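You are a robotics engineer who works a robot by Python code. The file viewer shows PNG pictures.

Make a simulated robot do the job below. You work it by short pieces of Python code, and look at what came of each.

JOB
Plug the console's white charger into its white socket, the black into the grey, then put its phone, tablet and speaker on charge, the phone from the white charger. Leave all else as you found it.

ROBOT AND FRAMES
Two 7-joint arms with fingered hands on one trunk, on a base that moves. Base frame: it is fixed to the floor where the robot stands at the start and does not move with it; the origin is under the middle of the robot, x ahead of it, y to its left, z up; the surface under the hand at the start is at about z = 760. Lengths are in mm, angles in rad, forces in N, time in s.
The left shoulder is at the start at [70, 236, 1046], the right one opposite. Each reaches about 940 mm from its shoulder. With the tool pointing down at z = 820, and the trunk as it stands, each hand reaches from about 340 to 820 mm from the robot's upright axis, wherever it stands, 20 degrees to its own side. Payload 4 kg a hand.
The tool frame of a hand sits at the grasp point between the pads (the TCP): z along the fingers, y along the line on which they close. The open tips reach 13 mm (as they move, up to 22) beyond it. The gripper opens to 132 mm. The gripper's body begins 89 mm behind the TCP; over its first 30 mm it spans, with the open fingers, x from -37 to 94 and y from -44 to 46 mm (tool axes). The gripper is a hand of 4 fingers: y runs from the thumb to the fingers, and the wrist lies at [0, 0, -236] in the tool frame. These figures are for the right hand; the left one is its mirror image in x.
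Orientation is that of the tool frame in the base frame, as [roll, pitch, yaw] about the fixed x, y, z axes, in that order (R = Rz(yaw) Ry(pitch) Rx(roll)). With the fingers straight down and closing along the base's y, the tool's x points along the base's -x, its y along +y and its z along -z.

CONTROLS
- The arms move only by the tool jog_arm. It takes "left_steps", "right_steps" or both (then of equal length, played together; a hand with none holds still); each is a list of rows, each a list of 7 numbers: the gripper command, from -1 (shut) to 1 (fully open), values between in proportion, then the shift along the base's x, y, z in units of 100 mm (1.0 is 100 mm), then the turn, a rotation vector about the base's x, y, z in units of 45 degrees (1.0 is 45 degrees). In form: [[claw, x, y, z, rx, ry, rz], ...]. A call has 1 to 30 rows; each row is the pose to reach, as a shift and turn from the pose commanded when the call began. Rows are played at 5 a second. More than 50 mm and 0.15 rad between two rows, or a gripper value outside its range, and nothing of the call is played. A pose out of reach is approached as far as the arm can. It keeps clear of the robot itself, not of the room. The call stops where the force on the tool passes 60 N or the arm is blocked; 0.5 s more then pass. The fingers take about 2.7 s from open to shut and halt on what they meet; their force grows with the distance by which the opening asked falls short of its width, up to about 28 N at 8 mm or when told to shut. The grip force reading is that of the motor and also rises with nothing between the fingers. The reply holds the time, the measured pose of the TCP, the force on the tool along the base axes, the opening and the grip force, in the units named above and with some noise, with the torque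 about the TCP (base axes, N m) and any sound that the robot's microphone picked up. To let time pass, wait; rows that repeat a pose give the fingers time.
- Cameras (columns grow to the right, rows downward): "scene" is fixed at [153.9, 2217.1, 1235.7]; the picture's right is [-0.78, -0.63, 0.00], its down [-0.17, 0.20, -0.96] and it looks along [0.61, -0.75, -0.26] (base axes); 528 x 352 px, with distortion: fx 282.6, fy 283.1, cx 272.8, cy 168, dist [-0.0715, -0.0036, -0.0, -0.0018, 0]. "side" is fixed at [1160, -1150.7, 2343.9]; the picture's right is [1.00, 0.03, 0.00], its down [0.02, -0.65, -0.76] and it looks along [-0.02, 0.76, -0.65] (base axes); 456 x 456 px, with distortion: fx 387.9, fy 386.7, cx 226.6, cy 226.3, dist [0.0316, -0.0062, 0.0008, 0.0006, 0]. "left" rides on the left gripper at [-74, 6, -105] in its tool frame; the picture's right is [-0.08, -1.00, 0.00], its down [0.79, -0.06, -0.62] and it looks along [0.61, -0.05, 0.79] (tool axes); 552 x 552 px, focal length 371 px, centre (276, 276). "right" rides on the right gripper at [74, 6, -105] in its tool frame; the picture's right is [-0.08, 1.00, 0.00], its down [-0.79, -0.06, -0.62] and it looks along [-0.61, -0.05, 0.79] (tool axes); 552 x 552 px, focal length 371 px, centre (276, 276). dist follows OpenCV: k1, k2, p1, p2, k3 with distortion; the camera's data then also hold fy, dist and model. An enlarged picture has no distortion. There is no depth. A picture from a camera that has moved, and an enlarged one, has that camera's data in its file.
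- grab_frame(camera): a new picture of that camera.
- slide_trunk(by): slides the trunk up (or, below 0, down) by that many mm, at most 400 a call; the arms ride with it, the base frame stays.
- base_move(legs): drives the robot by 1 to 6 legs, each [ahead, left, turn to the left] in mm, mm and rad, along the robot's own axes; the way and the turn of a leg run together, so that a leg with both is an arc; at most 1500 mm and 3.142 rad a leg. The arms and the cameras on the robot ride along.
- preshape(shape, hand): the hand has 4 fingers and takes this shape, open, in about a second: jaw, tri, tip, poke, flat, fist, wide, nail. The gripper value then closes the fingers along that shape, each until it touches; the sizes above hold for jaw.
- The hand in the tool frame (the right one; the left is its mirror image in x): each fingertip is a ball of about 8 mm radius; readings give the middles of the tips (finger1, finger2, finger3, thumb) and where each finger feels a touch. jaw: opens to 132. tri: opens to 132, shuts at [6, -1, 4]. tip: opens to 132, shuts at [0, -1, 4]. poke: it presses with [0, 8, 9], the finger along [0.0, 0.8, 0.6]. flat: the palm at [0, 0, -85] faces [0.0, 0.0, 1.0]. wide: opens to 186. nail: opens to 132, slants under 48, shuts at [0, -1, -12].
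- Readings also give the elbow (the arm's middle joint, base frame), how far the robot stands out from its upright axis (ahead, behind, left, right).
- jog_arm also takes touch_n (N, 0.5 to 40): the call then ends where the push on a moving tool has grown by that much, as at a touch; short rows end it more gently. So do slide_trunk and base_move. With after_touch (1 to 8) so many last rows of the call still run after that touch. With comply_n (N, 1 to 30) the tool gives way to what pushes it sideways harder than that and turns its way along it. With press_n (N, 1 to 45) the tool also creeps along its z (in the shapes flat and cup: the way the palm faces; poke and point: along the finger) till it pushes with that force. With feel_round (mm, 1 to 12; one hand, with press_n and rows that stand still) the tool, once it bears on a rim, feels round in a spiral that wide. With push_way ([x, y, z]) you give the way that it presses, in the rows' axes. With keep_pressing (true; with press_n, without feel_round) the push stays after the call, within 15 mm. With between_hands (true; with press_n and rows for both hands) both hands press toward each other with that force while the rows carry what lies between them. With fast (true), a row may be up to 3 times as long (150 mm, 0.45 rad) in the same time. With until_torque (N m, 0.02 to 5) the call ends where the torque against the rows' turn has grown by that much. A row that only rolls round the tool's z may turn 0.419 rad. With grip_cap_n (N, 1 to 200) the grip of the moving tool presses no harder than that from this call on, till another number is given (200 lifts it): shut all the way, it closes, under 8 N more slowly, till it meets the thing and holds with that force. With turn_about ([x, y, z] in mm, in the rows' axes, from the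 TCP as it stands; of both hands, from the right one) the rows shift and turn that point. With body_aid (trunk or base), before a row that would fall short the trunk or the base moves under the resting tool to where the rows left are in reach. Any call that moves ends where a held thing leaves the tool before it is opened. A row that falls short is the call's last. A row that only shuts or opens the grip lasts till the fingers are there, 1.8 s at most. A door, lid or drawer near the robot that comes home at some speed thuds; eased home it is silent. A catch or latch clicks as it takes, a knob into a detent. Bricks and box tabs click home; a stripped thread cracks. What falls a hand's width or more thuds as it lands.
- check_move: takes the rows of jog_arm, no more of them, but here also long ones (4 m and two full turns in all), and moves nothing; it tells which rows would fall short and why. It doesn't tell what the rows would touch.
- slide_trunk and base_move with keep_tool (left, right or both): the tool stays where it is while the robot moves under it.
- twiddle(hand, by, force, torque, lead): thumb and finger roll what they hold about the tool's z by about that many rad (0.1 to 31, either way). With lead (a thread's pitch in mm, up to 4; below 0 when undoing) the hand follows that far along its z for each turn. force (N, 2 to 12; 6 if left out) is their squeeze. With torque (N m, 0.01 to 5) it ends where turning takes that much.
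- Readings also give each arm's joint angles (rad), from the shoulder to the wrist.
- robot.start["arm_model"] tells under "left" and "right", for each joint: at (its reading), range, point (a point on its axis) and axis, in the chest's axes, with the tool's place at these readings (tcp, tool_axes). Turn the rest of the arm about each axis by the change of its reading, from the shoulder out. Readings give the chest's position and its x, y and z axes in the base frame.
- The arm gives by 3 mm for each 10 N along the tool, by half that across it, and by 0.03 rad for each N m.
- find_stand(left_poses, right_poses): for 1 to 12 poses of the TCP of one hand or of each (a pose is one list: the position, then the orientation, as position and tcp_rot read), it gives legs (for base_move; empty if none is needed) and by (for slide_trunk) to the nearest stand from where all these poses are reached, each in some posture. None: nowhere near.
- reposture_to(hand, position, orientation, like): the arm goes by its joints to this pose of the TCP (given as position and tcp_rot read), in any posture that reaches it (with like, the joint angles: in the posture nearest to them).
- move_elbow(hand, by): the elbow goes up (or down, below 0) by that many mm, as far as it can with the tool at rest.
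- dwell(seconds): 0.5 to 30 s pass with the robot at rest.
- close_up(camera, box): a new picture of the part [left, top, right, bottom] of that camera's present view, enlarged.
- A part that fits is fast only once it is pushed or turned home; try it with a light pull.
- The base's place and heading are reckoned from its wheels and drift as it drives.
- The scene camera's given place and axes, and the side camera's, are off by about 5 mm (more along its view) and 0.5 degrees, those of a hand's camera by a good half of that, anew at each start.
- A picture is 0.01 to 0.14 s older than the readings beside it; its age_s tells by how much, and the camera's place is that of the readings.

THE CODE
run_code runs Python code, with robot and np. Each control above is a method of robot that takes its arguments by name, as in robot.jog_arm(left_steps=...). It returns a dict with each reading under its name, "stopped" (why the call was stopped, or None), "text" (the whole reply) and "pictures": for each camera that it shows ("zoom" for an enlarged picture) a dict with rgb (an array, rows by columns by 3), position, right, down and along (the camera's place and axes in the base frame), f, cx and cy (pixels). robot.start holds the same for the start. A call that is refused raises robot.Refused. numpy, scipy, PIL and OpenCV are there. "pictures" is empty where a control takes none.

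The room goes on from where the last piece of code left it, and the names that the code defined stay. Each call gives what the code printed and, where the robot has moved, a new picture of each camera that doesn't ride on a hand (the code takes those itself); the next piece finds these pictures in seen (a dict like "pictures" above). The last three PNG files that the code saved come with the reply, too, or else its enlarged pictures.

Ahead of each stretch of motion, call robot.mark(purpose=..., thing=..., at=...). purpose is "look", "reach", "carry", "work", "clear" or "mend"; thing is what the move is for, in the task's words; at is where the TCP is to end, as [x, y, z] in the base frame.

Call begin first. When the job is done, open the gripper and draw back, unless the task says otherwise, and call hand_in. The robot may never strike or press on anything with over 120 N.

Request:
begin()

```text
The code runs in /workdir/runs/start0.
t: 0.0
left_position: [357.7, 549.0, 967.2]
left_tcp_rot: [-3.141, -0.002, -3.141]
left_force: [0.4, -0.6, 0.7]
left_torque: [-0.02, 0.0, 0.05]
left_opening: 131.7
left_grasp_force: 0.1
left_shape: jaw
left_fingertips: [[-23.3, 73.9, 4.9], [0.5, 73.5, 5.3], [22.7, 73.6, 5.8], [-0.3, -76.0, 3.8]]
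left_joint angles: [0.101, 2.562, -0.375, 1.876, -0.995, 0.866, -2.819]
left_elbow: [68.6, 434.0, 1330.8]
right_position: [335.9, 8.5, 1010.6]
right_tcp_rot: [3.141, -0.001, 3.14]
right_force: [-0.3, -0.1, 0.9]
right_torque: [0.0, 0.02, -0.01]
right_opening: 132.0
right_grasp_force: 0.1
right_shape: jaw
right_fingertips: [[23.2, 74.7, 5.6], [-0.6, 73.5, 5.0], [-23.1, 74.6, 5.4], [0.3, -74.8, 4.3]]
right_joint angles: [2.384, 0.241, -1.491, 1.984, -1.459, 0.827, 1.826]
right_elbow: [305.0, -288.9, 1299.2]
trunk travel left (down, up): [-525.0, 415.0]
robot x, y, heading: [-0.2, -0.3, -0.001]
stands out: [458.0, 288.0, 632.0, 347.0]
chest position: [0.9, 2.7, 1045.8]
chest axes: [[1.0, 0.0, -0.0022], [0.0, 1.0, -0.0016], [0.0022, 0.0016, 1.0]]
at 0 s; pictures: scene, side
```

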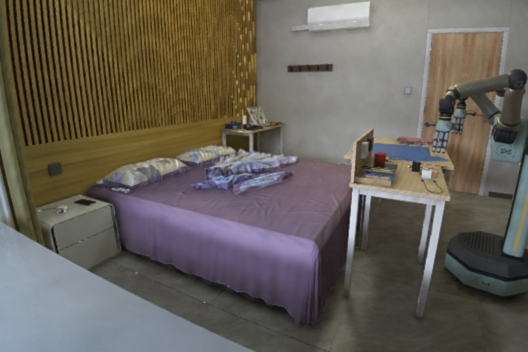

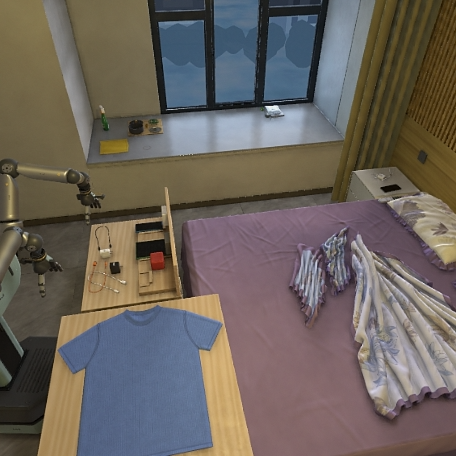

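```python
from PIL import Image
import numpy as np, os
print(os.getcwd())
def sv(p,name):
    Image.fromarray(np.asarray(p['rgb']).astype(np.uint8)).save(name)
r=robot.close_up(camera='side',box=[76,190,196,310]); print(r['text']); sv(r['pictures']['zoom'],'a.png'); zs=r['pictures']['zoom']
r=robot.grab_frame(camera='left'); sv(r['pictures']['left'],'b.png'); L0=r['pictures']['left']; print({k:v for k,v in L0.items() if k!='rgb'})
r=robot.grab_frame(camera='right'); sv(r['pictures']['right'],'c.png'); R0=r['pictures']['right']; print({k:v for k,v in R0.items() if k!='rgb'})
print(robot.start.keys())
```

```text
/workdir/runs/start0
3.79 times; it has an f, cx and cy of its own
{'position': array([ 431.2,  552.7, 1073.8]), 'right': array([ 7.67e-02, -9.97e-01,  7.00e-04]), 'down': array([-0.7831, -0.0598,  0.6191]), 'along': array([-0.6172, -0.0481, -0.7854]), 'f': 371.2, 'cx': 276.0, 'cy': 276.0, 'age_s': 0.025}
{'position': array([ 262.5,   15.6, 1114.4]), 'right': array([7.75e-02, 9.97e-01, 9.00e-04]), 'down': array([ 0.7844, -0.0615,  0.6173]), 'along': array([ 0.6155, -0.0471, -0.7868]), 'f': 371.2, 'cx': 276.0, 'cy': 276.0, 'age_s': 0.05}
dict_keys(['stopped', 'text', 't', 'left_position', 'left_tcp_rot', 'left_force', 'left_torque', 'left_opening', 'left_grasp_force', 'left_shape', 'left_fingertips', 'left_joint angles', 'left_elbow', 'right_position', 'right_tcp_rot', 'right_force', 'right_torque', 'right_opening', 'right_grasp_force', 'right_shape', 'right_fingertips', 'right_joint angles', 'right_elbow', 'trunk travel left (down, up)', 'robot x, y, heading', 'stands out', 'chest position', 'chest axes', 'pictures', 'arm_model'])
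at 0 s; pictures: a.png, b.png, c.png
```

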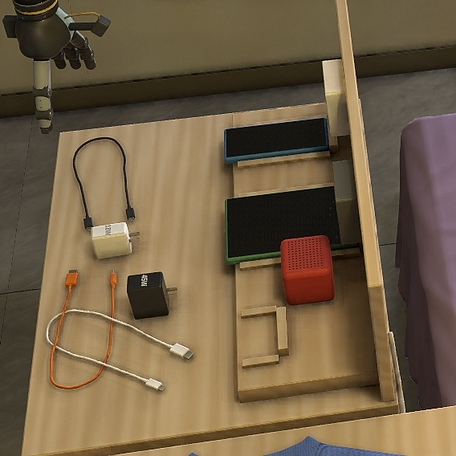

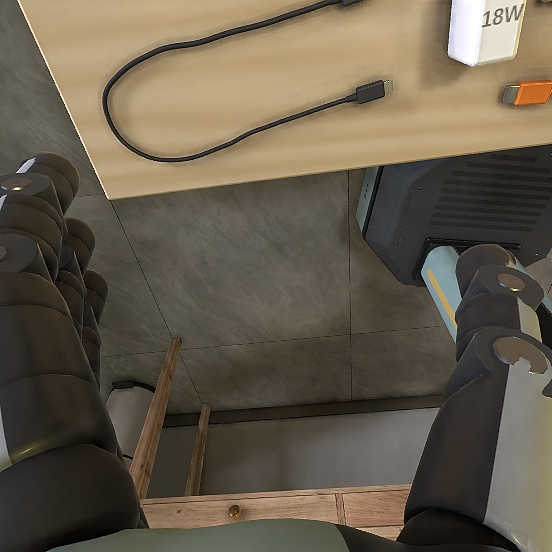

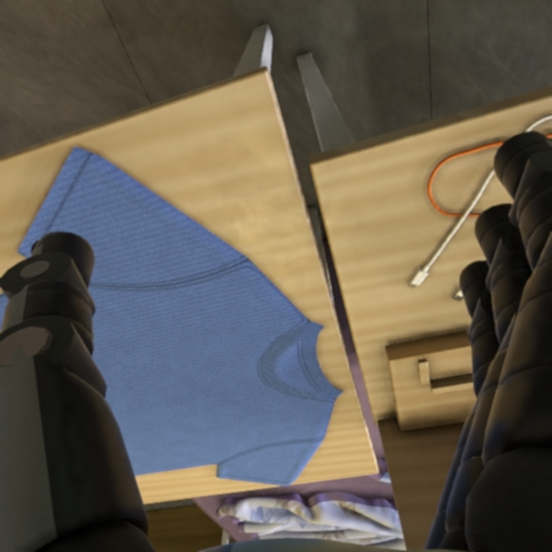

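```python
Z={}
for n,cam,box in [('a','side',[80,215,140,275]),('b','side',[125,205,185,265]),('c','scene',[345,125,455,200])]:
    r=robot.close_up(camera=cam,box=box); print(r['text']); Z[n]=r['pictures']['zoom']
    im=Image.fromarray(np.asarray(Z[n]['rgb'])); print(im.size); im.resize((im.size[0]*2,im.size[1]*2),Image.LANCZOS).save(n+'.png')
print(robot.start['arm_model'])
```

```text
7.59 times; it has an f, cx and cy of its own
(456, 456)
7.58 times; it has an f, cx and cy of its own
(456, 456)
4.52 times; it has an f, cx and cy of its own
(528, 354)
{'left': {'at': [0.10088, 2.56145, -0.37542, 1.87693, -0.99519, 0.86499, -2.81923], 'range': [[-1.15192, 2.96706], [-0.40143, 2.56563], [-2.56563, 2.56563], [0.03491, 2.51327], [-1.46608, 1.46608], [-2.00713, 2.00713], [-3.00197, 3.00197]], 'point': [[67.6, 160.6, 0.7], [67.6, 233.9, 0.8], [58.7, 290.8, 87.6], [67.4, 433.4, 286.8], [333.8, 488.5, 212.8], [352.9, 545.3, 162.0], [353.1, 545.4, 107.0]], 'axis': [[0.0, -1.0, -0.0016], [0.9947, -0.0002, 0.103], [0.0862, -0.5469, -0.8328], [-0.3122, 0.779, -0.5438], [-0.203, -0.6139, -0.7628], [-0.9485, 0.3169, -0.0027], [-0.0034, -0.0018, 1.0]], 'slides': [False, False, False, False, False, False, False], 'tcp': [353.7, 545.7, -74.3], 'tool_axes': [[-1.0, 0.0001, -0.0034], [0.0001, 1.0, 0.0018], [0.0034, 0.0018, -1.0]]}, 'right': {'at': [2.38429, 0.24051, -1.49016, 1.98392, -1.45979, 0.82764, 1.82596], 'range': [[-1.15192, 2.96706], [-0.40143, 2.56563], [-2.56563, 2.56563], [0.03491, 2.51327], [-1.46608, 1.46608], [-2.00713, 2.00713], [-3.00197, 3.00197]], 'point': [[67.7, -163.9, 0.2], [67.7, -237.2, 0.1], [137.0, -262.1, 73.7], [302.1, -289.9, 252.8], [274.4, -9.4, 255.4], [330.6, 5.3, 202.6], [330.8, 5.5, 147.6]], 'axis': [[0.0, -1.0, -0.0016], [0.7282, 0.0011, -0.6854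], [0.6656, -0.2394, 0.7069], [-0.739, -0.0793, 0.669], [0.6514, 0.1693, 0.7396], [-0.2527, 0.9675, 0.0011], [0.0044, 0.0023, -1.0]], 'slides': [False, False, False, False, False, False, False], 'tcp': [331.6, 5.9, -33.7], 'tool_axes': [[-1.0, -0.0003, -0.0044], [-0.0003, 1.0, 0.0023], [0.0044, 0.0023, -1.0]]}}
at 0 s; pictures: a.png, b.png, c.png
```

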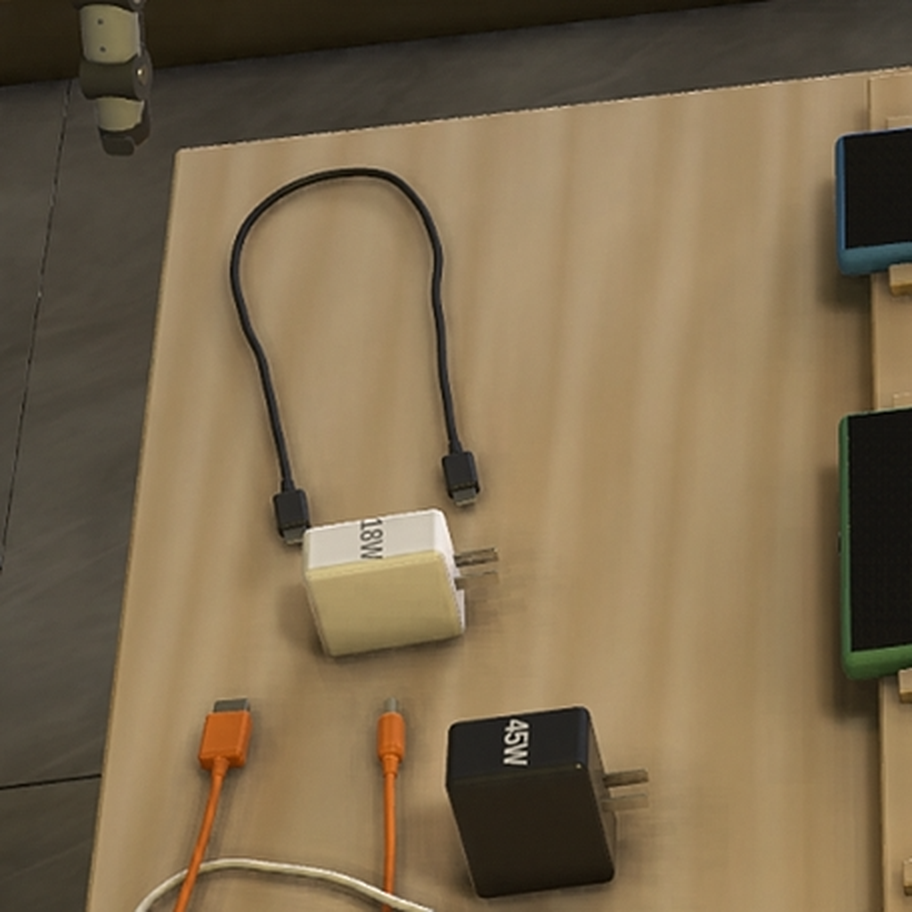

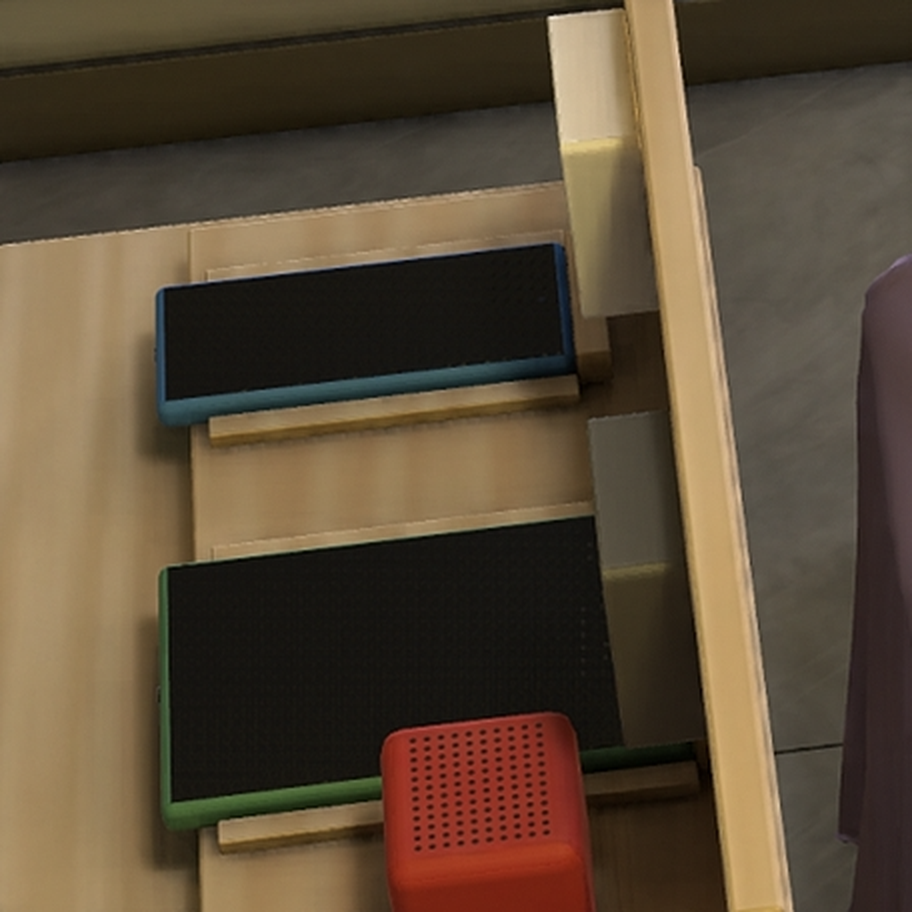

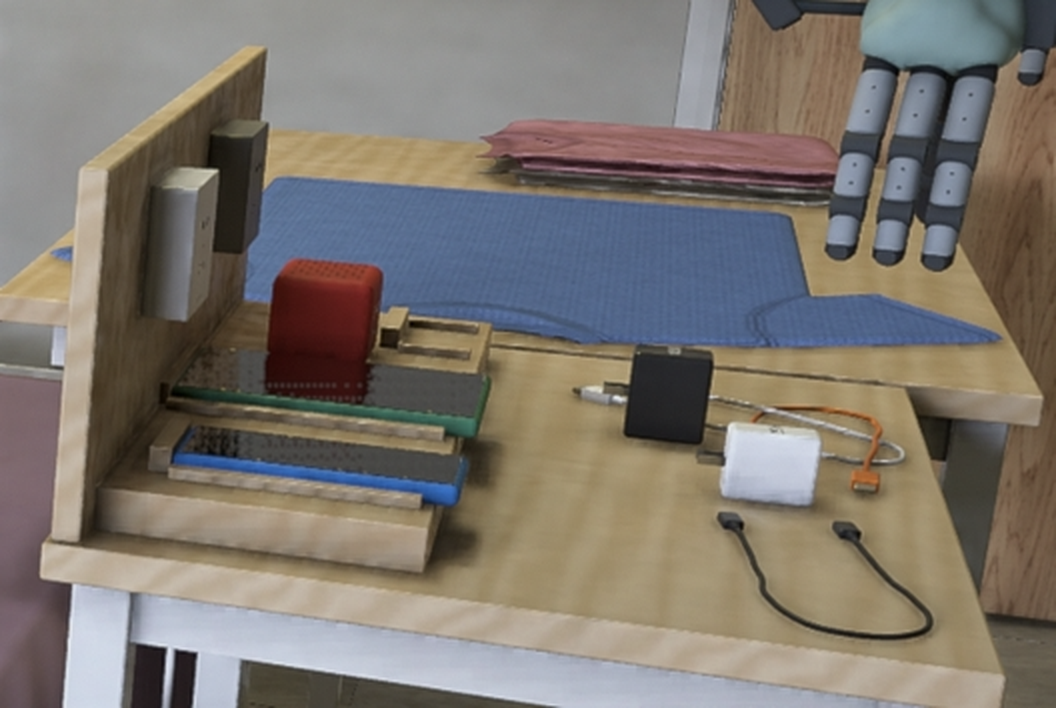

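```python
import cv2
from scipy.spatial.transform import Rotation as Rot
def ray(p,u,v,s=1):
    u=(u+0.5)/s-0.5 if s!=1 else u; v=(v+0.5)/s-0.5 if s!=1 else v
    d=np.array(p['along'])+np.array(p['right'])*(u-p['cx'])/p['f']+np.array(p['down'])*(v-p['cy'])/p.get('fy',p['f'])
    return np.array(p['position'],float), d/np.linalg.norm(d)
def onz(p,u,v,z,s=1):
    o,d=ray(p,u,v,s); return o+d*(z-o[2])/d[2]
def onplane(p,u,v,P0,n,s=1):
    o,d=ray(p,u,v,s); return o+d*np.dot(np.array(P0)-o,n)/np.dot(d,n)
def tri(*rs):
    A=np.zeros((3,3));b=np.zeros(3)
    for o,d in rs:
        M=np.eye(3)-np.outer(d,d);A+=M;b+=M@o
    X=np.linalg.solve(A,b)
    return X,[round(float(np.linalg.norm(np.cross(X-o,d))),1) for o,d in rs]
def proj(p,X):
    v=np.array(X)-np.array(p['position'])
    z=v@np.array(p['along'])
    return np.array([p['cx']+p['f']*(v@np.array(p['right']))/z,p['cy']+p['f']*(v@np.array(p['down']))/z])
np.set_printoptions(precision=1,suppress=True)
for k in Z: print({kk:vv for kk,vv in Z[k].items() if kk!='rgb'})
a,b,c=Z['a'],Z['b'],Z['c']
print('table corner near-left',tri(ray(a,177,151,2),ray(c,1003,676,2),ray(L0,108,199)))
print('black plug outer',tri(ray(a,291,510,2),ray(c,846,530,2),ray(L0,372,92)))
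print('black plug inner',tri(ray(a,460,472,2),ray(c,731,520,2)))
print('orange A',tri(ray(a,226,738,2),ray(c,865,479,2),ray(L0,535,93)))
print('white ch top',tri(ray(a,378,538,2),ray(c,775,430,2)))
print('black ch top',tri(ray(a,518,745,2),ray(c,673,350,2)))
print('white socket top front left',tri(ray(b,549,17,2),ray(c,192,186,2)))
print('white socket top front right',tri(ray(b,563,142,2),ray(c,217,169,2)))
print('white socket bottom front right',tri(ray(b,585,316,2),ray(c,212,290,2)))
print('grey socket top front left',tri(ray(b,588,420,2),ray(c,254,136,2)))
print('grey socket top front right',tri(ray(b,604,570,2),ray(c,269,122,2)))
print('phone front left',tri(ray(b,158,291,2),ray(c,461,482,2)))
print('phone front right',tri(ray(b,161,402,2),ray(c,468,457,2)))
print('tablet front left',tri(ray(b,161,569,2),ray(c,478,418,2)))
print('tablet front right',tri(ray(b,165,803,2),ray(c,490,377,2)))
print('speaker top',tri(ray(b,478,785,2),ray(c,329,268,2)))
print('riser front left top',tri(ray(b,190,229,2),ray(c,428,533,2)))
```

```text
{'position': array([ 1160. , -1150.7,  2343.9]), 'right': array([1., 0., 0.]), 'down': array([ 0. , -0.6, -0.8]), 'along': array([-0. ,  0.8, -0.6]), 'f': 2944.8, 'cx': 1110.6, 'cy': 86.0, 'age_s': 0.104}
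{'position': array([ 1160. , -1150.7,  2343.9]), 'right': array([1., 0., 0.]), 'down': array([ 0. , -0.6, -0.8]), 'along': array([-0. ,  0.8, -0.6]), 'f': 2940.9, 'cx': 769.9, 'cy': 162.1, 'age_s': 0.104}
{'position': array([ 153.9, 2217.1, 1235.7]), 'right': array([-0.8, -0.6,  0. ]), 'down': array([-0.2,  0.2, -1. ]), 'along': array([ 0.6, -0.7, -0.3]), 'f': 1276.9, 'cx': -328.3, 'cy': 203.0, 'age_s': 0.049}
table corner near-left (array([262.4, 700.1, 754. ]), [6.5, 8.9, 3.2])
black plug outer (array([372.8, 478.3, 758.7]), [7.7, 10.1, 5.5])
black plug inner (array([431. , 511.4, 756.2]), [6.8, 6.8])
orange A (array([382.9, 354.8, 761.4]), [6.7, 10.7, 6.1])
white ch top (array([427.8, 431.6, 797.1]), [6.2, 6.2])
black ch top (array([514.6, 311.5, 812.5]), [7.1, 7.1])
white socket top front left (array([730.3, 661.5, 949.6]), [6.0, 6.0])
white socket top front right (array([745.7, 584.3, 948.5]), [4.1, 4.1])
white socket bottom front right (array([745.4, 577.5, 867.2]), [2.9, 2.9])
grey socket top front left (array([778.9, 427. , 947.1]), [4.2, 4.2])
grey socket top front right (array([796.2, 349.4, 946. ]), [4.2, 4.2])
phone front left (array([550.2, 672.5, 795. ]), [4.7, 4.7])
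phone front right (array([564.9, 606.6, 792.8]), [4.9, 4.9])
tablet front left (array([586. , 508.7, 793. ]), [5.8, 5.8])
tablet front right (array([613.2, 383.8, 791. ]), [6.0, 6.0])
speaker top (array([742.4, 344.8, 843.6]), [5.8, 5.8])
riser front left top (array([549. , 732.4, 778.6]), [5.0, 5.0])
at 0 s; pictures: none, as the robot has not moved
```

```python
PSI=np.radians(12.7)
def axes(psi):
    return np.array([np.cos(psi),np.sin(psi),0]),np.array([-np.sin(psi),np.cos(psi),0]),np.array([0,0,1.])
U,V,W=axes(PSI)
def C(X): X=np.array(X,float); return np.array([X@U,X@V,X[2]])
def B(u,v,z): return U*u+V*v+W*z
def RL(yaw,tilt,roll=0):
    # left hand, camera behind; yaw relative to console, tilt forward (deg); roll about forward axis
    f,l,_=axes(PSI+np.radians(yaw)); t=np.radians(tilt)
    z=np.sin(t)*f-np.cos(t)*W; x=np.cos(t)*f+np.sin(t)*W; y=np.cross(z,x)
    return Rot.from_rotvec(f*np.radians(roll)).as_matrix()@np.column_stack([x,y,z])
def eul(R): return Rot.from_matrix(R).as_euler('xyz').tolist()
def mat(e): return Rot.from_euler('xyz',e).as_matrix()
for n,X in dict(corner=[262.4,700.1,754],bo=[372.8,478.3,758.7],bi=[431,511.4,756],oa=[382.9,354.8,761],wc=[427.8,431.6,797],bc=[514.6,311.5,812],ws1=[730.3,661.5,949.6],ws2=[745.7,584.3,948],gs1=[778.9,427,947],gs2=[796.2,349.4,946],ph1=[550.2,672.5,795],ph2=[564.9,606.6,793],tb1=[586,508.7,793],tb2=[613.2,383.8,791],sp=[742.4,344.8,843.6]).items(): print(n,C(X))
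for n,(u,v) in dict(whiteA=(181,351),whiteC=(153,384),orangeB=(113,279),cr1=(240,312),cr2=(243,362),cr3=(283,330)).items(): print(n,C(onz(zs,u,v,760 if n[0]!='c' else 790)))
print('shirt table corner',onz(R0,268,68,760),'console corner',onz(R0,310,162,760), C(onz(R0,310,162,760)))
poses=[list(B(*p))+eul(RL(y,t)) for p,y,t in [((510,325,785),0,25),((830,445,920),0,25),((830,205,920),0,25),((795,445,920),0,0),((790,205,920),0,0),((470,385,760),-90,0),((452,262,760),90,0),((670,500,785),0,0),((600,100,760),-35,0)]]
r=robot.find_stand(left_poses=poses); print(r['text'])
```

```text
corner [409.9 625.3 754. ]
bo [468.8 384.6 758.7]
bi [532.9 404.1 756. ]
oa [451.5 261.9 761. ]
wc [512.2 327.  797. ]
bc [570.5 190.7 812. ]
ws1 [857.9 484.8 949.6]
ws2 [855.9 406.1 948. ]
gs1 [853.7 245.3 947. ]
gs2 [853.5 165.8 946. ]
ph1 [684.6 535.1 795. ]
ph2 [684.4 467.6 793. ]
tb1 [683.5 367.4 793. ]
tb2 [682.6 239.6 791. ]
sp [800.  173.2 843.6]
whiteA [606.1  95.5 760. ]
whiteC [568.2  41.4 760. ]
orangeB [505.9 259.5 760. ]
cr1 [693.7 126.2 790. ]
cr2 [695.3  30.6 790. ]
cr3 [752.4  79.6 790. ]
shirt table corner [317.    4.9 760. ] console corner [401.1  38.5 760. ] [399.7 -50.6 760. ]
legs: [[75.0, 150.0, 0.0], [0.0, 0.0, -0.262]]
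by: 200.0
at 0 s; pictures: scene, side
```

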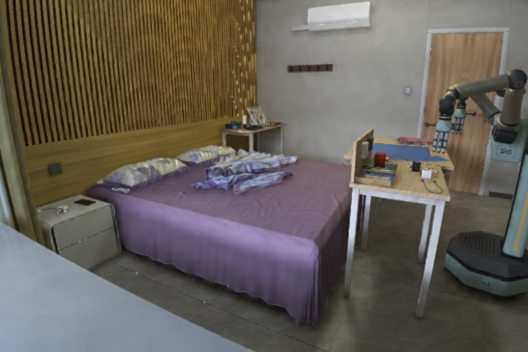

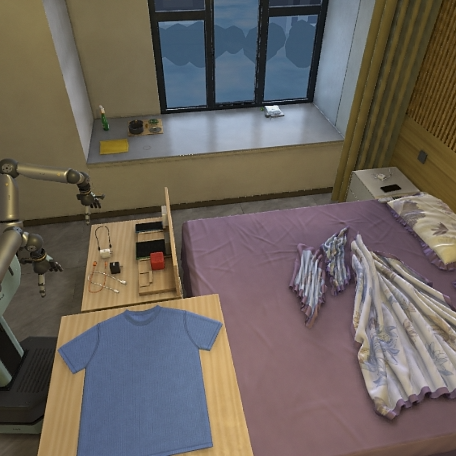

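```python
from scipy.optimize import least_squares
AM=robot.start['arm_model']
def fk(h,q,allp=False):
    m=AM[h]; R=np.eye(3); t=np.zeros(3); pts=[]
    for i in range(7):
        ax=np.array(m['axis'][i]); ax=ax/np.linalg.norm(ax); p=np.array(m['point'][i])
        pts.append(R@p+t)
        Ri=Rot.from_rotvec(ax*(q[i]-m['at'][i])).as_matrix()
        t=R@(p-Ri@p)+t; R=R@Ri
    P=R@np.array(m['tcp'])+t; Rt=R@np.array(m['tool_axes']).T
    return (P,Rt,pts) if allp else (P,Rt)
def ik(h,P,R,q0,margin=0.0):
    rg=np.array(AM[h]['range']); lo=rg[:,0]+margin; hi=rg[:,1]-margin; mid=rg.mean(1); half=(rg[:,1]-rg[:,0])/2
    def f(q):
        p,r=fk(h,q); return np.r_[p-P,200*Rot.from_matrix(r@R.T).as_rotvec(),0.5*((q-mid)/half)**3]
    s=least_squares(f,np.clip(q0,lo+1e-3,hi-1e-3),bounds=(lo,hi),max_nfev=60)
    return s.x,np.linalg.norm(s.fun[:6]),np.min(np.minimum(s.x-rg[:,0],rg[:,1]-s.x))
def evalstand(su,sv_,hd,cz,poses,h='left'):
    Rb=Rot.from_euler('z',PSI+np.radians(hd)).as_matrix(); o=B(su,sv_,cz); out=[]
    for ps in poses:
        P=Rb.T@(np.array(ps[:3])-o); R=Rb.T@mat(ps[3:])
        q0=np.array(AM[h]['at']); q0[6]=0; q0[1]=2.0; q0[0]=0.8
        q,e,m=ik(h,P,R,q0); out.append((round(e,1),round(m,2)))
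    return out
poses=[list(B(*p))+eul(RL(y,t)) for p,y,t in [((510,325,785),0,25),((830,445,920),0,25),((830,205,920),0,25),((795,445,920),0,0),((790,205,920),0,0),((470,385,760),-90,0),((452,262,760),90,0),((670,500,785),0,0),((670,80,785),0,0),((570,40,760),-35,0),((750,445,980),0,0)]]
for st in [(40,190,0,1046),(80,150,0,1046),(80,150,0,1150),(80,150,-12.7,1150),(100,120,0,1200),(120,120,-12.7,1200),(120,120,0,1250)]:
    print(st,' '.join(f'{e}/{m}' for e,m in evalstand(*st,poses)))
```

```text
(40, 190, 0, 1046) 0.0/0.17 0.0/0.1 0.0/0.19 32.0/0.0 40.6/0.0 0.0/0.27 29.0/0.0 0.0/0.22 6.9/0.0 0.0/0.07 22.9/0.0
(80, 150, 0, 1046) 0.2/0.0 0.0/0.19 0.0/0.22 15.1/0.0 17.6/0.0 0.0/0.18 36.8/0.0 0.0/0.19 0.0/0.2 0.0/0.25 9.0/0.0
(80, 150, 0, 1150) 0.0/0.12 0.0/0.17 0.0/0.15 1.2/0.0 6.2/0.0 0.0/0.24 21.0/0.0 0.0/0.18 0.0/0.19 0.0/0.22 0.0/0.08
(80, 150, -12.7, 1150) 8.0/0.0 0.0/0.21 0.0/0.25 0.0/0.16 0.0/0.21 0.0/0.14 31.6/0.0 0.0/0.24 0.0/0.21 0.0/0.22 0.0/0.03
(100, 120, 0, 1200) 0.0/0.15 0.0/0.21 0.0/0.18 0.0/0.16 0.0/0.21 0.0/0.21 8.6/0.0 0.0/0.21 0.0/0.19 0.0/0.23 0.0/0.2
(120, 120, -12.7, 1200) 7.5/0.0 0.0/0.25 0.0/0.22 0.0/0.17 0.0/0.28 0.0/0.14 20.8/0.0 0.0/0.22 0.0/0.28 0.0/0.25 0.0/0.18
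(120, 120, 0, 1250) 0.0/0.22 0.0/0.26 0.0/0.16 0.0/0.15 0.0/0.2 0.0/0.25 0.6/0.0 0.0/0.2 0.0/0.16 0.0/0.2 0.0/0.23
at 0 s; pictures: none, as the robot has not moved
```

```python
print('shirt table leg foot',C(onz(R0,262,27,0)),'console leg foot',C(onz(R0,305,55,0)))
for px in [(357,215),(368,168),(405,283),(425,286)]:
    print(px,[onz(L0,*px,z) for z in (100,200)])
r=robot.close_up(camera='scene',box=[330,180,528,330]); Z['d']=r['pictures']['zoom']; im=Image.fromarray(Z['d']['rgb']); im.resize((im.size[0]*2,im.size[1]*2),Image.LANCZOS).save('a.png')
r=robot.close_up(camera='side',box=[0,290,160,450]); Z['e']=r['pictures']['zoom']; im=Image.fromarray(Z['e']['rgb']); im.resize((im.size[0]*2,im.size[1]*2),Image.LANCZOS).save('b.png')
for st in [(80,150,0,1220),(80,150,0,1260),(80,120,0,1250),(90,170,0,1250),(90,170,-6,1250),(70,170,-6,1250),(90,100,0,1280)]:
    print(st,' '.join(f'{e}/{m}' for e,m in evalstand(*st,poses)))
```

```text
shirt table leg foot [328.9 -99.5   0. ] console leg foot [419.4 -11.8   0. ]
(357, 215) [array([-86.8, 271.8, 100. ]), array([-33.6, 300.7, 200. ])]
(368, 168) [array([ 57.6, 272.5, 100. ]), array([ 96. , 301.2, 200. ])]
(405, 283) [array([-330.9,   54.5,  100. ]), array([-252.6,  105.7,  200. ])]
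(425, 286) [array([-338.7,  -17.4,  100. ]), array([-259.6,   41.1,  200. ])]
(80, 150, 0, 1220) 0.0/0.26 0.0/0.29 0.0/0.13 0.0/0.05 3.7/0.0 0.0/0.21 4.5/0.0 0.0/0.17 0.0/0.11 0.0/0.18 0.0/0.19
(80, 150, 0, 1260) 0.0/0.28 0.0/0.36 0.0/0.2 0.0/0.07 4.3/0.0 0.0/0.22 0.0/0.0 0.0/0.19 0.0/0.1 0.0/0.17 0.0/0.2
(80, 120, 0, 1250) 0.0/0.29 0.0/0.28 0.0/0.17 0.0/0.02 0.3/0.0 24.5/0.0 0.0/0.05 0.0/0.18 0.0/0.2 0.0/0.17 0.0/0.2
(90, 170, 0, 1250) 0.0/0.27 0.0/0.27 0.0/0.16 0.0/0.16 1.8/0.0 0.0/0.26 3.0/0.0 0.0/0.17 0.0/0.07 0.0/0.16 0.0/0.23
(90, 170, -6, 1250) 0.0/0.24 0.0/0.25 0.0/0.23 0.0/0.16 0.0/0.14 0.0/0.26 8.3/0.0 0.0/0.21 0.0/0.24 0.0/0.17 0.0/0.2
(70, 170, -6, 1250) 0.0/0.21 0.0/0.32 0.0/0.16 0.0/0.15 0.0/0.01 0.0/0.27 2.6/0.0 0.0/0.23 0.0/0.22 0.0/0.19 0.0/0.18
(90, 100, 0, 1280) 0.0/0.35 0.0/0.37 0.0/0.26 0.0/0.12 0.0/0.16 0.0/0.24 0.0/0.16 0.0/0.19 0.0/0.3 0.0/0.18 0.0/0.19
at 0 s; pictures: a.png, b.png
```

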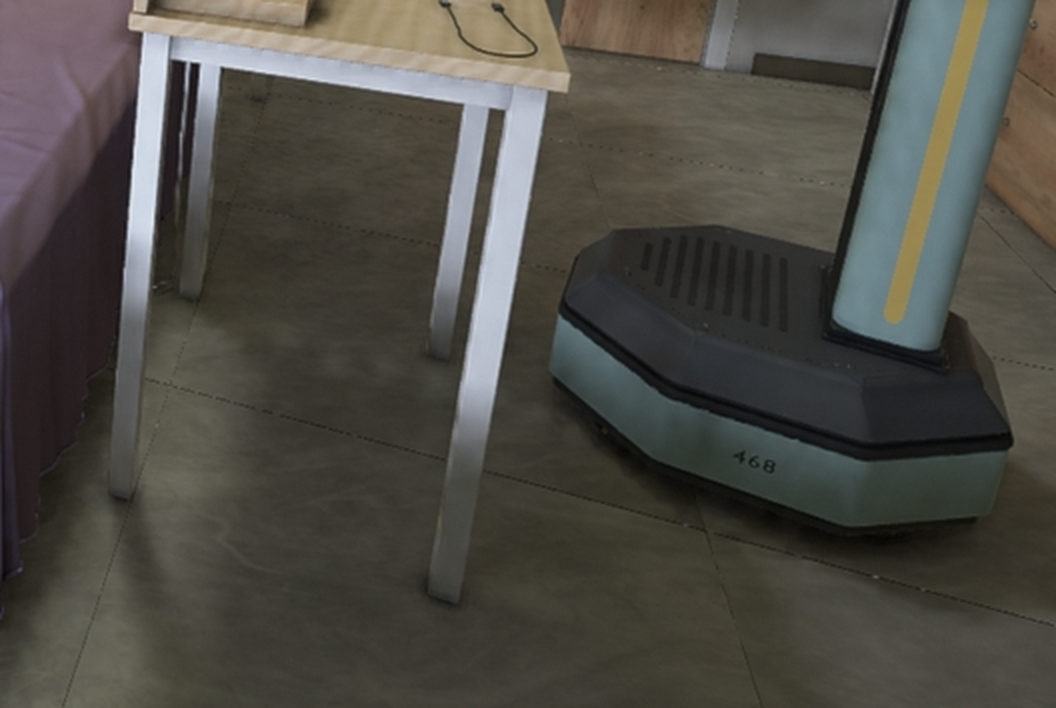

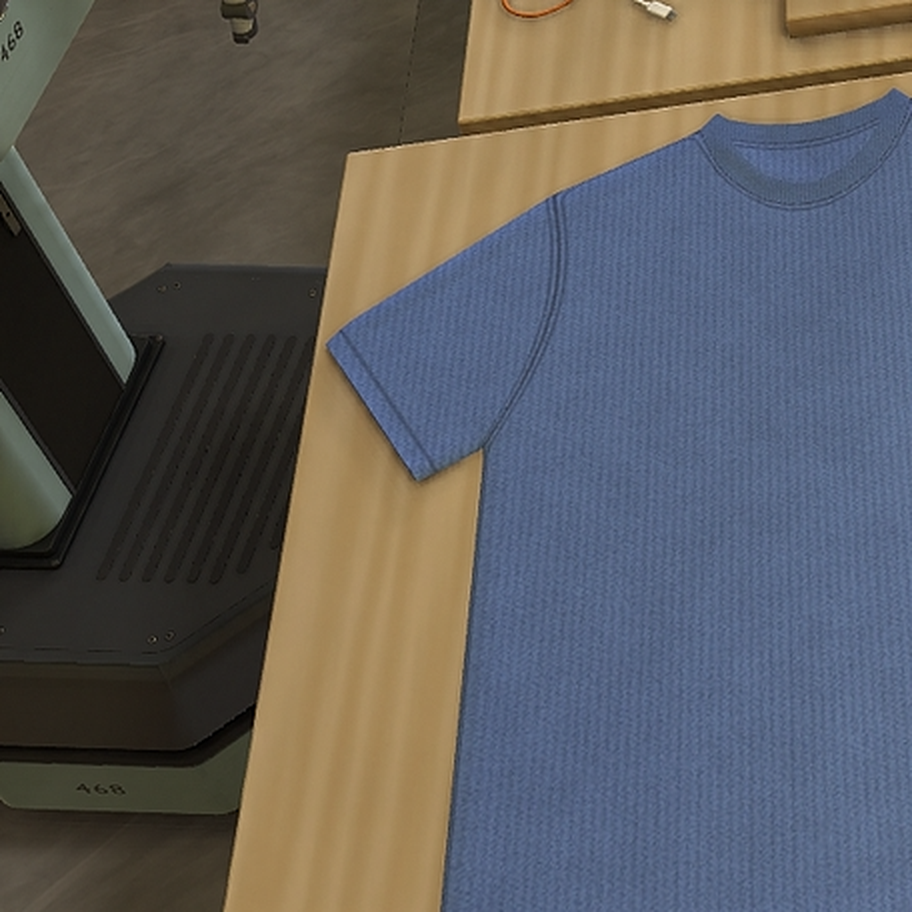

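```python
S={}
def show(r,h='left',extra=False):
    S['r']=r
    print('t',r['t'],'stop:',r['stopped'],'| pos(c)',C(r[h+'_position']),'F(c)',C(r[h+'_force']),'T(c)',np.round(C(r[h+'_torque']),2).tolist(),'open',r[h+'_opening'],'grip',r[h+'_grasp_force'])
    known={'t','trunk travel left (down, up)','robot x, y, heading','stands out','chest position','chest axes'}
    for ln in r['text'].split('\n'):
        k=ln.split(':')[0]
        if k in known: continue
        if k.startswith(('left_','right_')) and k.split('_',1)[1] in ('position','tcp_rot','force','torque','opening','grasp_force','shape','fingertips','joint angles','elbow'):
            if extra and k.startswith(h) and k.split('_',1)[1] in ('tcp_rot','fingertips','joint angles','elbow'): print('  ',ln)
            continue
        print('  ',ln)
robot.mark(purpose='reach',thing='white charger',at=B(510,327,790).tolist())
r=robot.base_move(legs=[[70,151,0.17]]); show(r); print(r['robot x, y, heading'])
r=robot.slide_trunk(by=200,keep_tool='both'); print(r['text']); S['r']=r
```

```text
t 2.0 stop: None | pos(c) [473.2 673.  967.4] F(c) [-1.1  0.7  0. ] T(c) [-0.04, -0.03, 0.01] open 131.7 grip 0.0
[59.5, 156.6, 0.175]
t: 5.5
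left_position: [313.7, 759.1, 966.5]
left_tcp_rot: [-3.136, 0.0, -2.966]
left_force: [0.3, -0.6, -0.8]
left_torque: [-0.01, -0.02, -0.01]
left_opening: 131.7
left_grasp_force: 0.1
left_shape: jaw
left_fingertips: [[-23.3, 73.9, 4.9], [0.5, 73.5, 5.3], [22.7, 73.6, 5.8], [-0.3, -76.0, 3.8]]
left_joint angles: [-0.077, 2.224, -0.454, 2.002, -0.82, 0.387, -2.688]
left_elbow: [77.9, 686.9, 1443.1]
right_position: [385.7, 225.0, 1009.7]
right_tcp_rot: [-3.141, -0.001, -2.967]
right_force: [0.9, -0.3, 0.2]
right_torque: [-0.02, 0.0, 0.0]
right_opening: 132.0
right_grasp_force: 0.1
right_shape: jaw
right_fingertips: [[23.2, 74.7, 5.6], [-0.6, 73.5, 5.0], [-23.1, 74.6, 5.4], [0.3, -74.8, 4.3]]
right_joint angles: [2.023, 0.178, -1.705, 2.211, -1.258, 0.323, 2.054]
right_elbow: [478.9, -35.7, 1394.2]
trunk travel left (down, up): [-725.0, 215.0]
robot x, y, heading: [59.4, 156.5, 0.175]
stands out: [467.0, 288.0, 632.0, 337.0]
chest position: [59.5, 160.4, 1244.1]
chest axes: [[0.9846, 0.1749, -0.0026], [-0.1749, 0.9846, -0.0019], [0.0022, 0.0024, 1.0]]
at 6 s; pictures: scene, side
```

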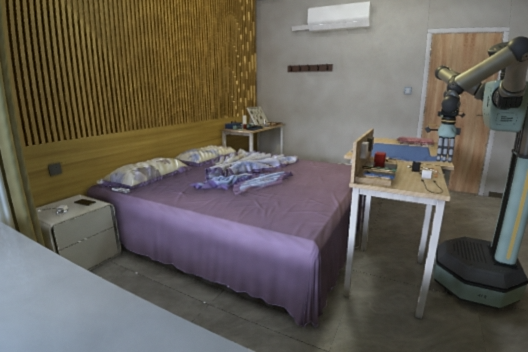

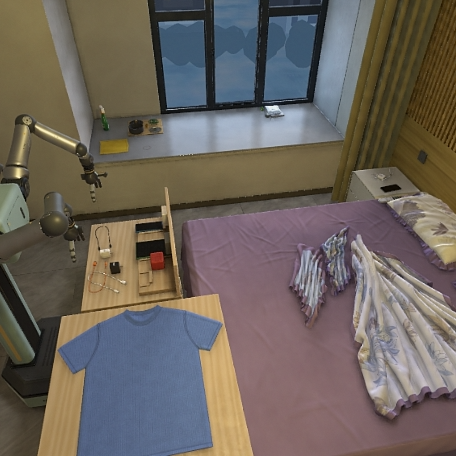

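```python
P={}
def grab(cam,name,fn=None,rot=True):
    r=robot.grab_frame(camera=cam); p=r['pictures'][cam]; P[name]=p
    p['tool']=(np.array(S['r'][cam+'_position']),mat(S['r'][cam+'_tcp_rot'])) if cam in('left','right') else None
    if rot and cam in('left','right'): flip(p)
    if fn: Image.fromarray(p['rgb']).save(fn)
    return p
def flip(p):
    h,w=p['rgb'].shape[:2]
    p['rgb']=np.ascontiguousarray(p['rgb'][::-1,::-1]); p['right']=-np.array(p['right']); p['down']=-np.array(p['down'])
    p['cx']=w-p['cx']; p['cy']=h-p['cy']; p['flipped']=True
def zoom(cam,name,cx,cy,half,fn=None,s=2,rot=True):
    # centre given in the (upright) picture
    if cam in('left','right') and rot: cx,cy=552-cx,552-cy
    Wd,Hh={'left':(552,552),'right':(552,552),'side':(456,456),'scene':(528,352)}[cam]
    cx=min(max(cx,half),Wd-half); cy=min(max(cy,half),Hh-half)
    r=robot.close_up(camera=cam,box=[int(round(cx-half)),int(round(cy-half)),int(round(cx+half)),int(round(cy+half))]); p=r['pictures']['zoom']; P[name]=p
    p['tool']=(np.array(S['r'][cam+'_position']),mat(S['r'][cam+'_tcp_rot'])) if cam in('left','right') else None
    if cam in('left','right') and rot: flip(p)
    if s!=1:
        im=Image.fromarray(p['rgb']); im=im.resize((im.size[0]*s,im.size[1]*s),Image.LANCZOS); p['rgb']=np.asarray(im); p['f']*=s; p['cx']*=s; p['cy']*=s
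    if fn: Image.fromarray(p['rgb']).save(fn)
    return p
p=grab('right','R1','a.png')
print(proj(p,B(800,173,815)),proj(p,B(855,205,910)))
zoom('right','R1a',*proj(p,B(760,150,815)),70,'b.png')
zoom('right','R1b',*proj(p,B(540,130,770)),130,'c.png');
```

```text
[215.4 157.1] [179.   67.1]
at 6 s; pictures: a.png, b.png, c.png
```

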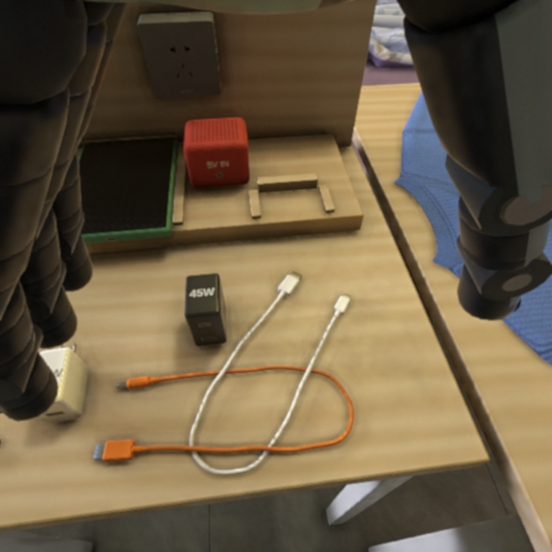

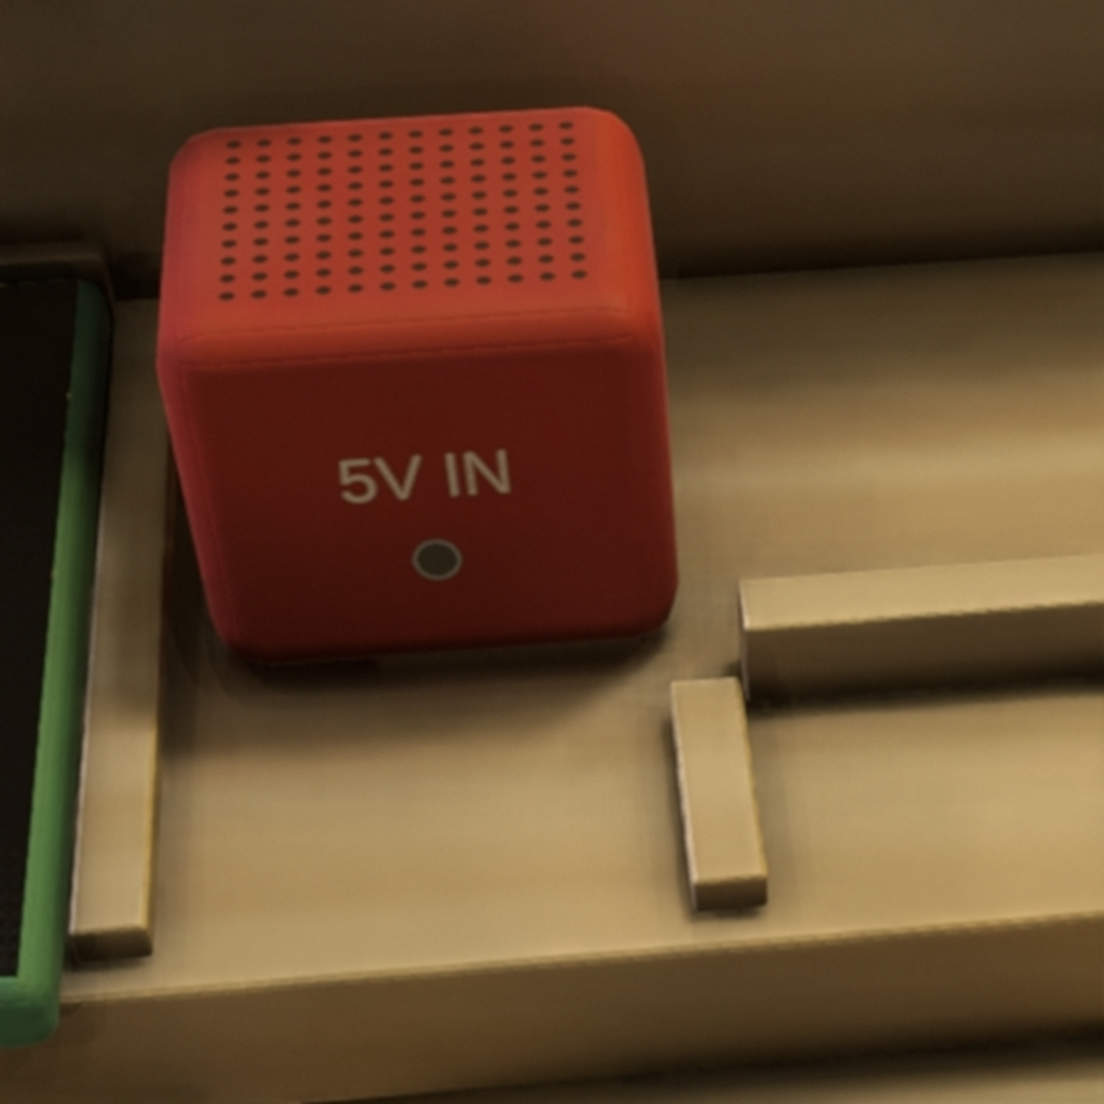

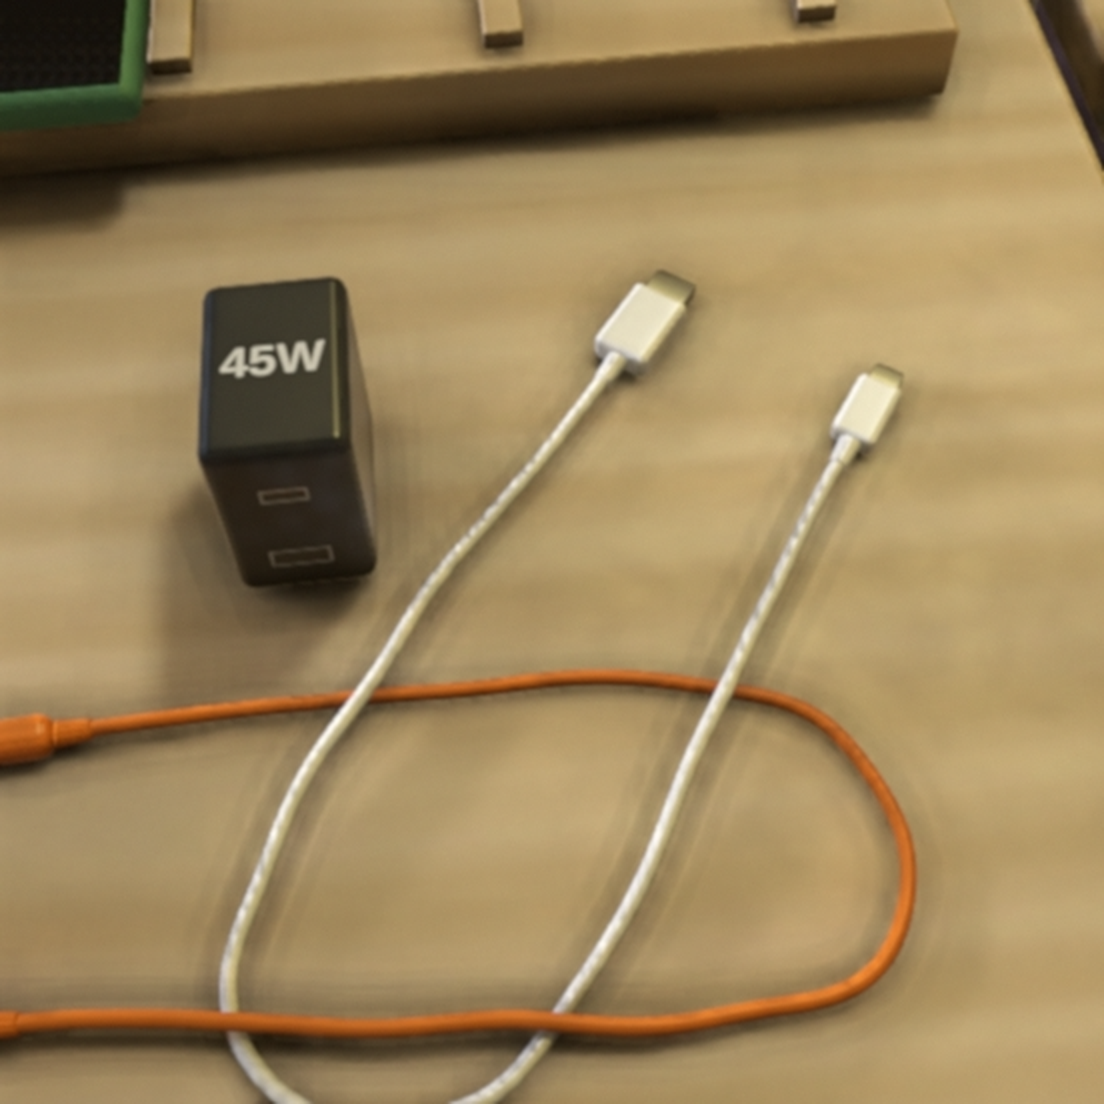

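```python
zoom('right','R1c',180,55,50,'a.png')
zoom('right','R1d',205,310,46,'b.png')
zoom('right','R1e',100,420,60,'c.png');
zoom('right','R1f',315,295,46); zoom('right','R1g',290,195,60); zoom('right','R1h',130,225,60);
```

```text
at 6 s; pictures: a.png, b.png, c.png
```

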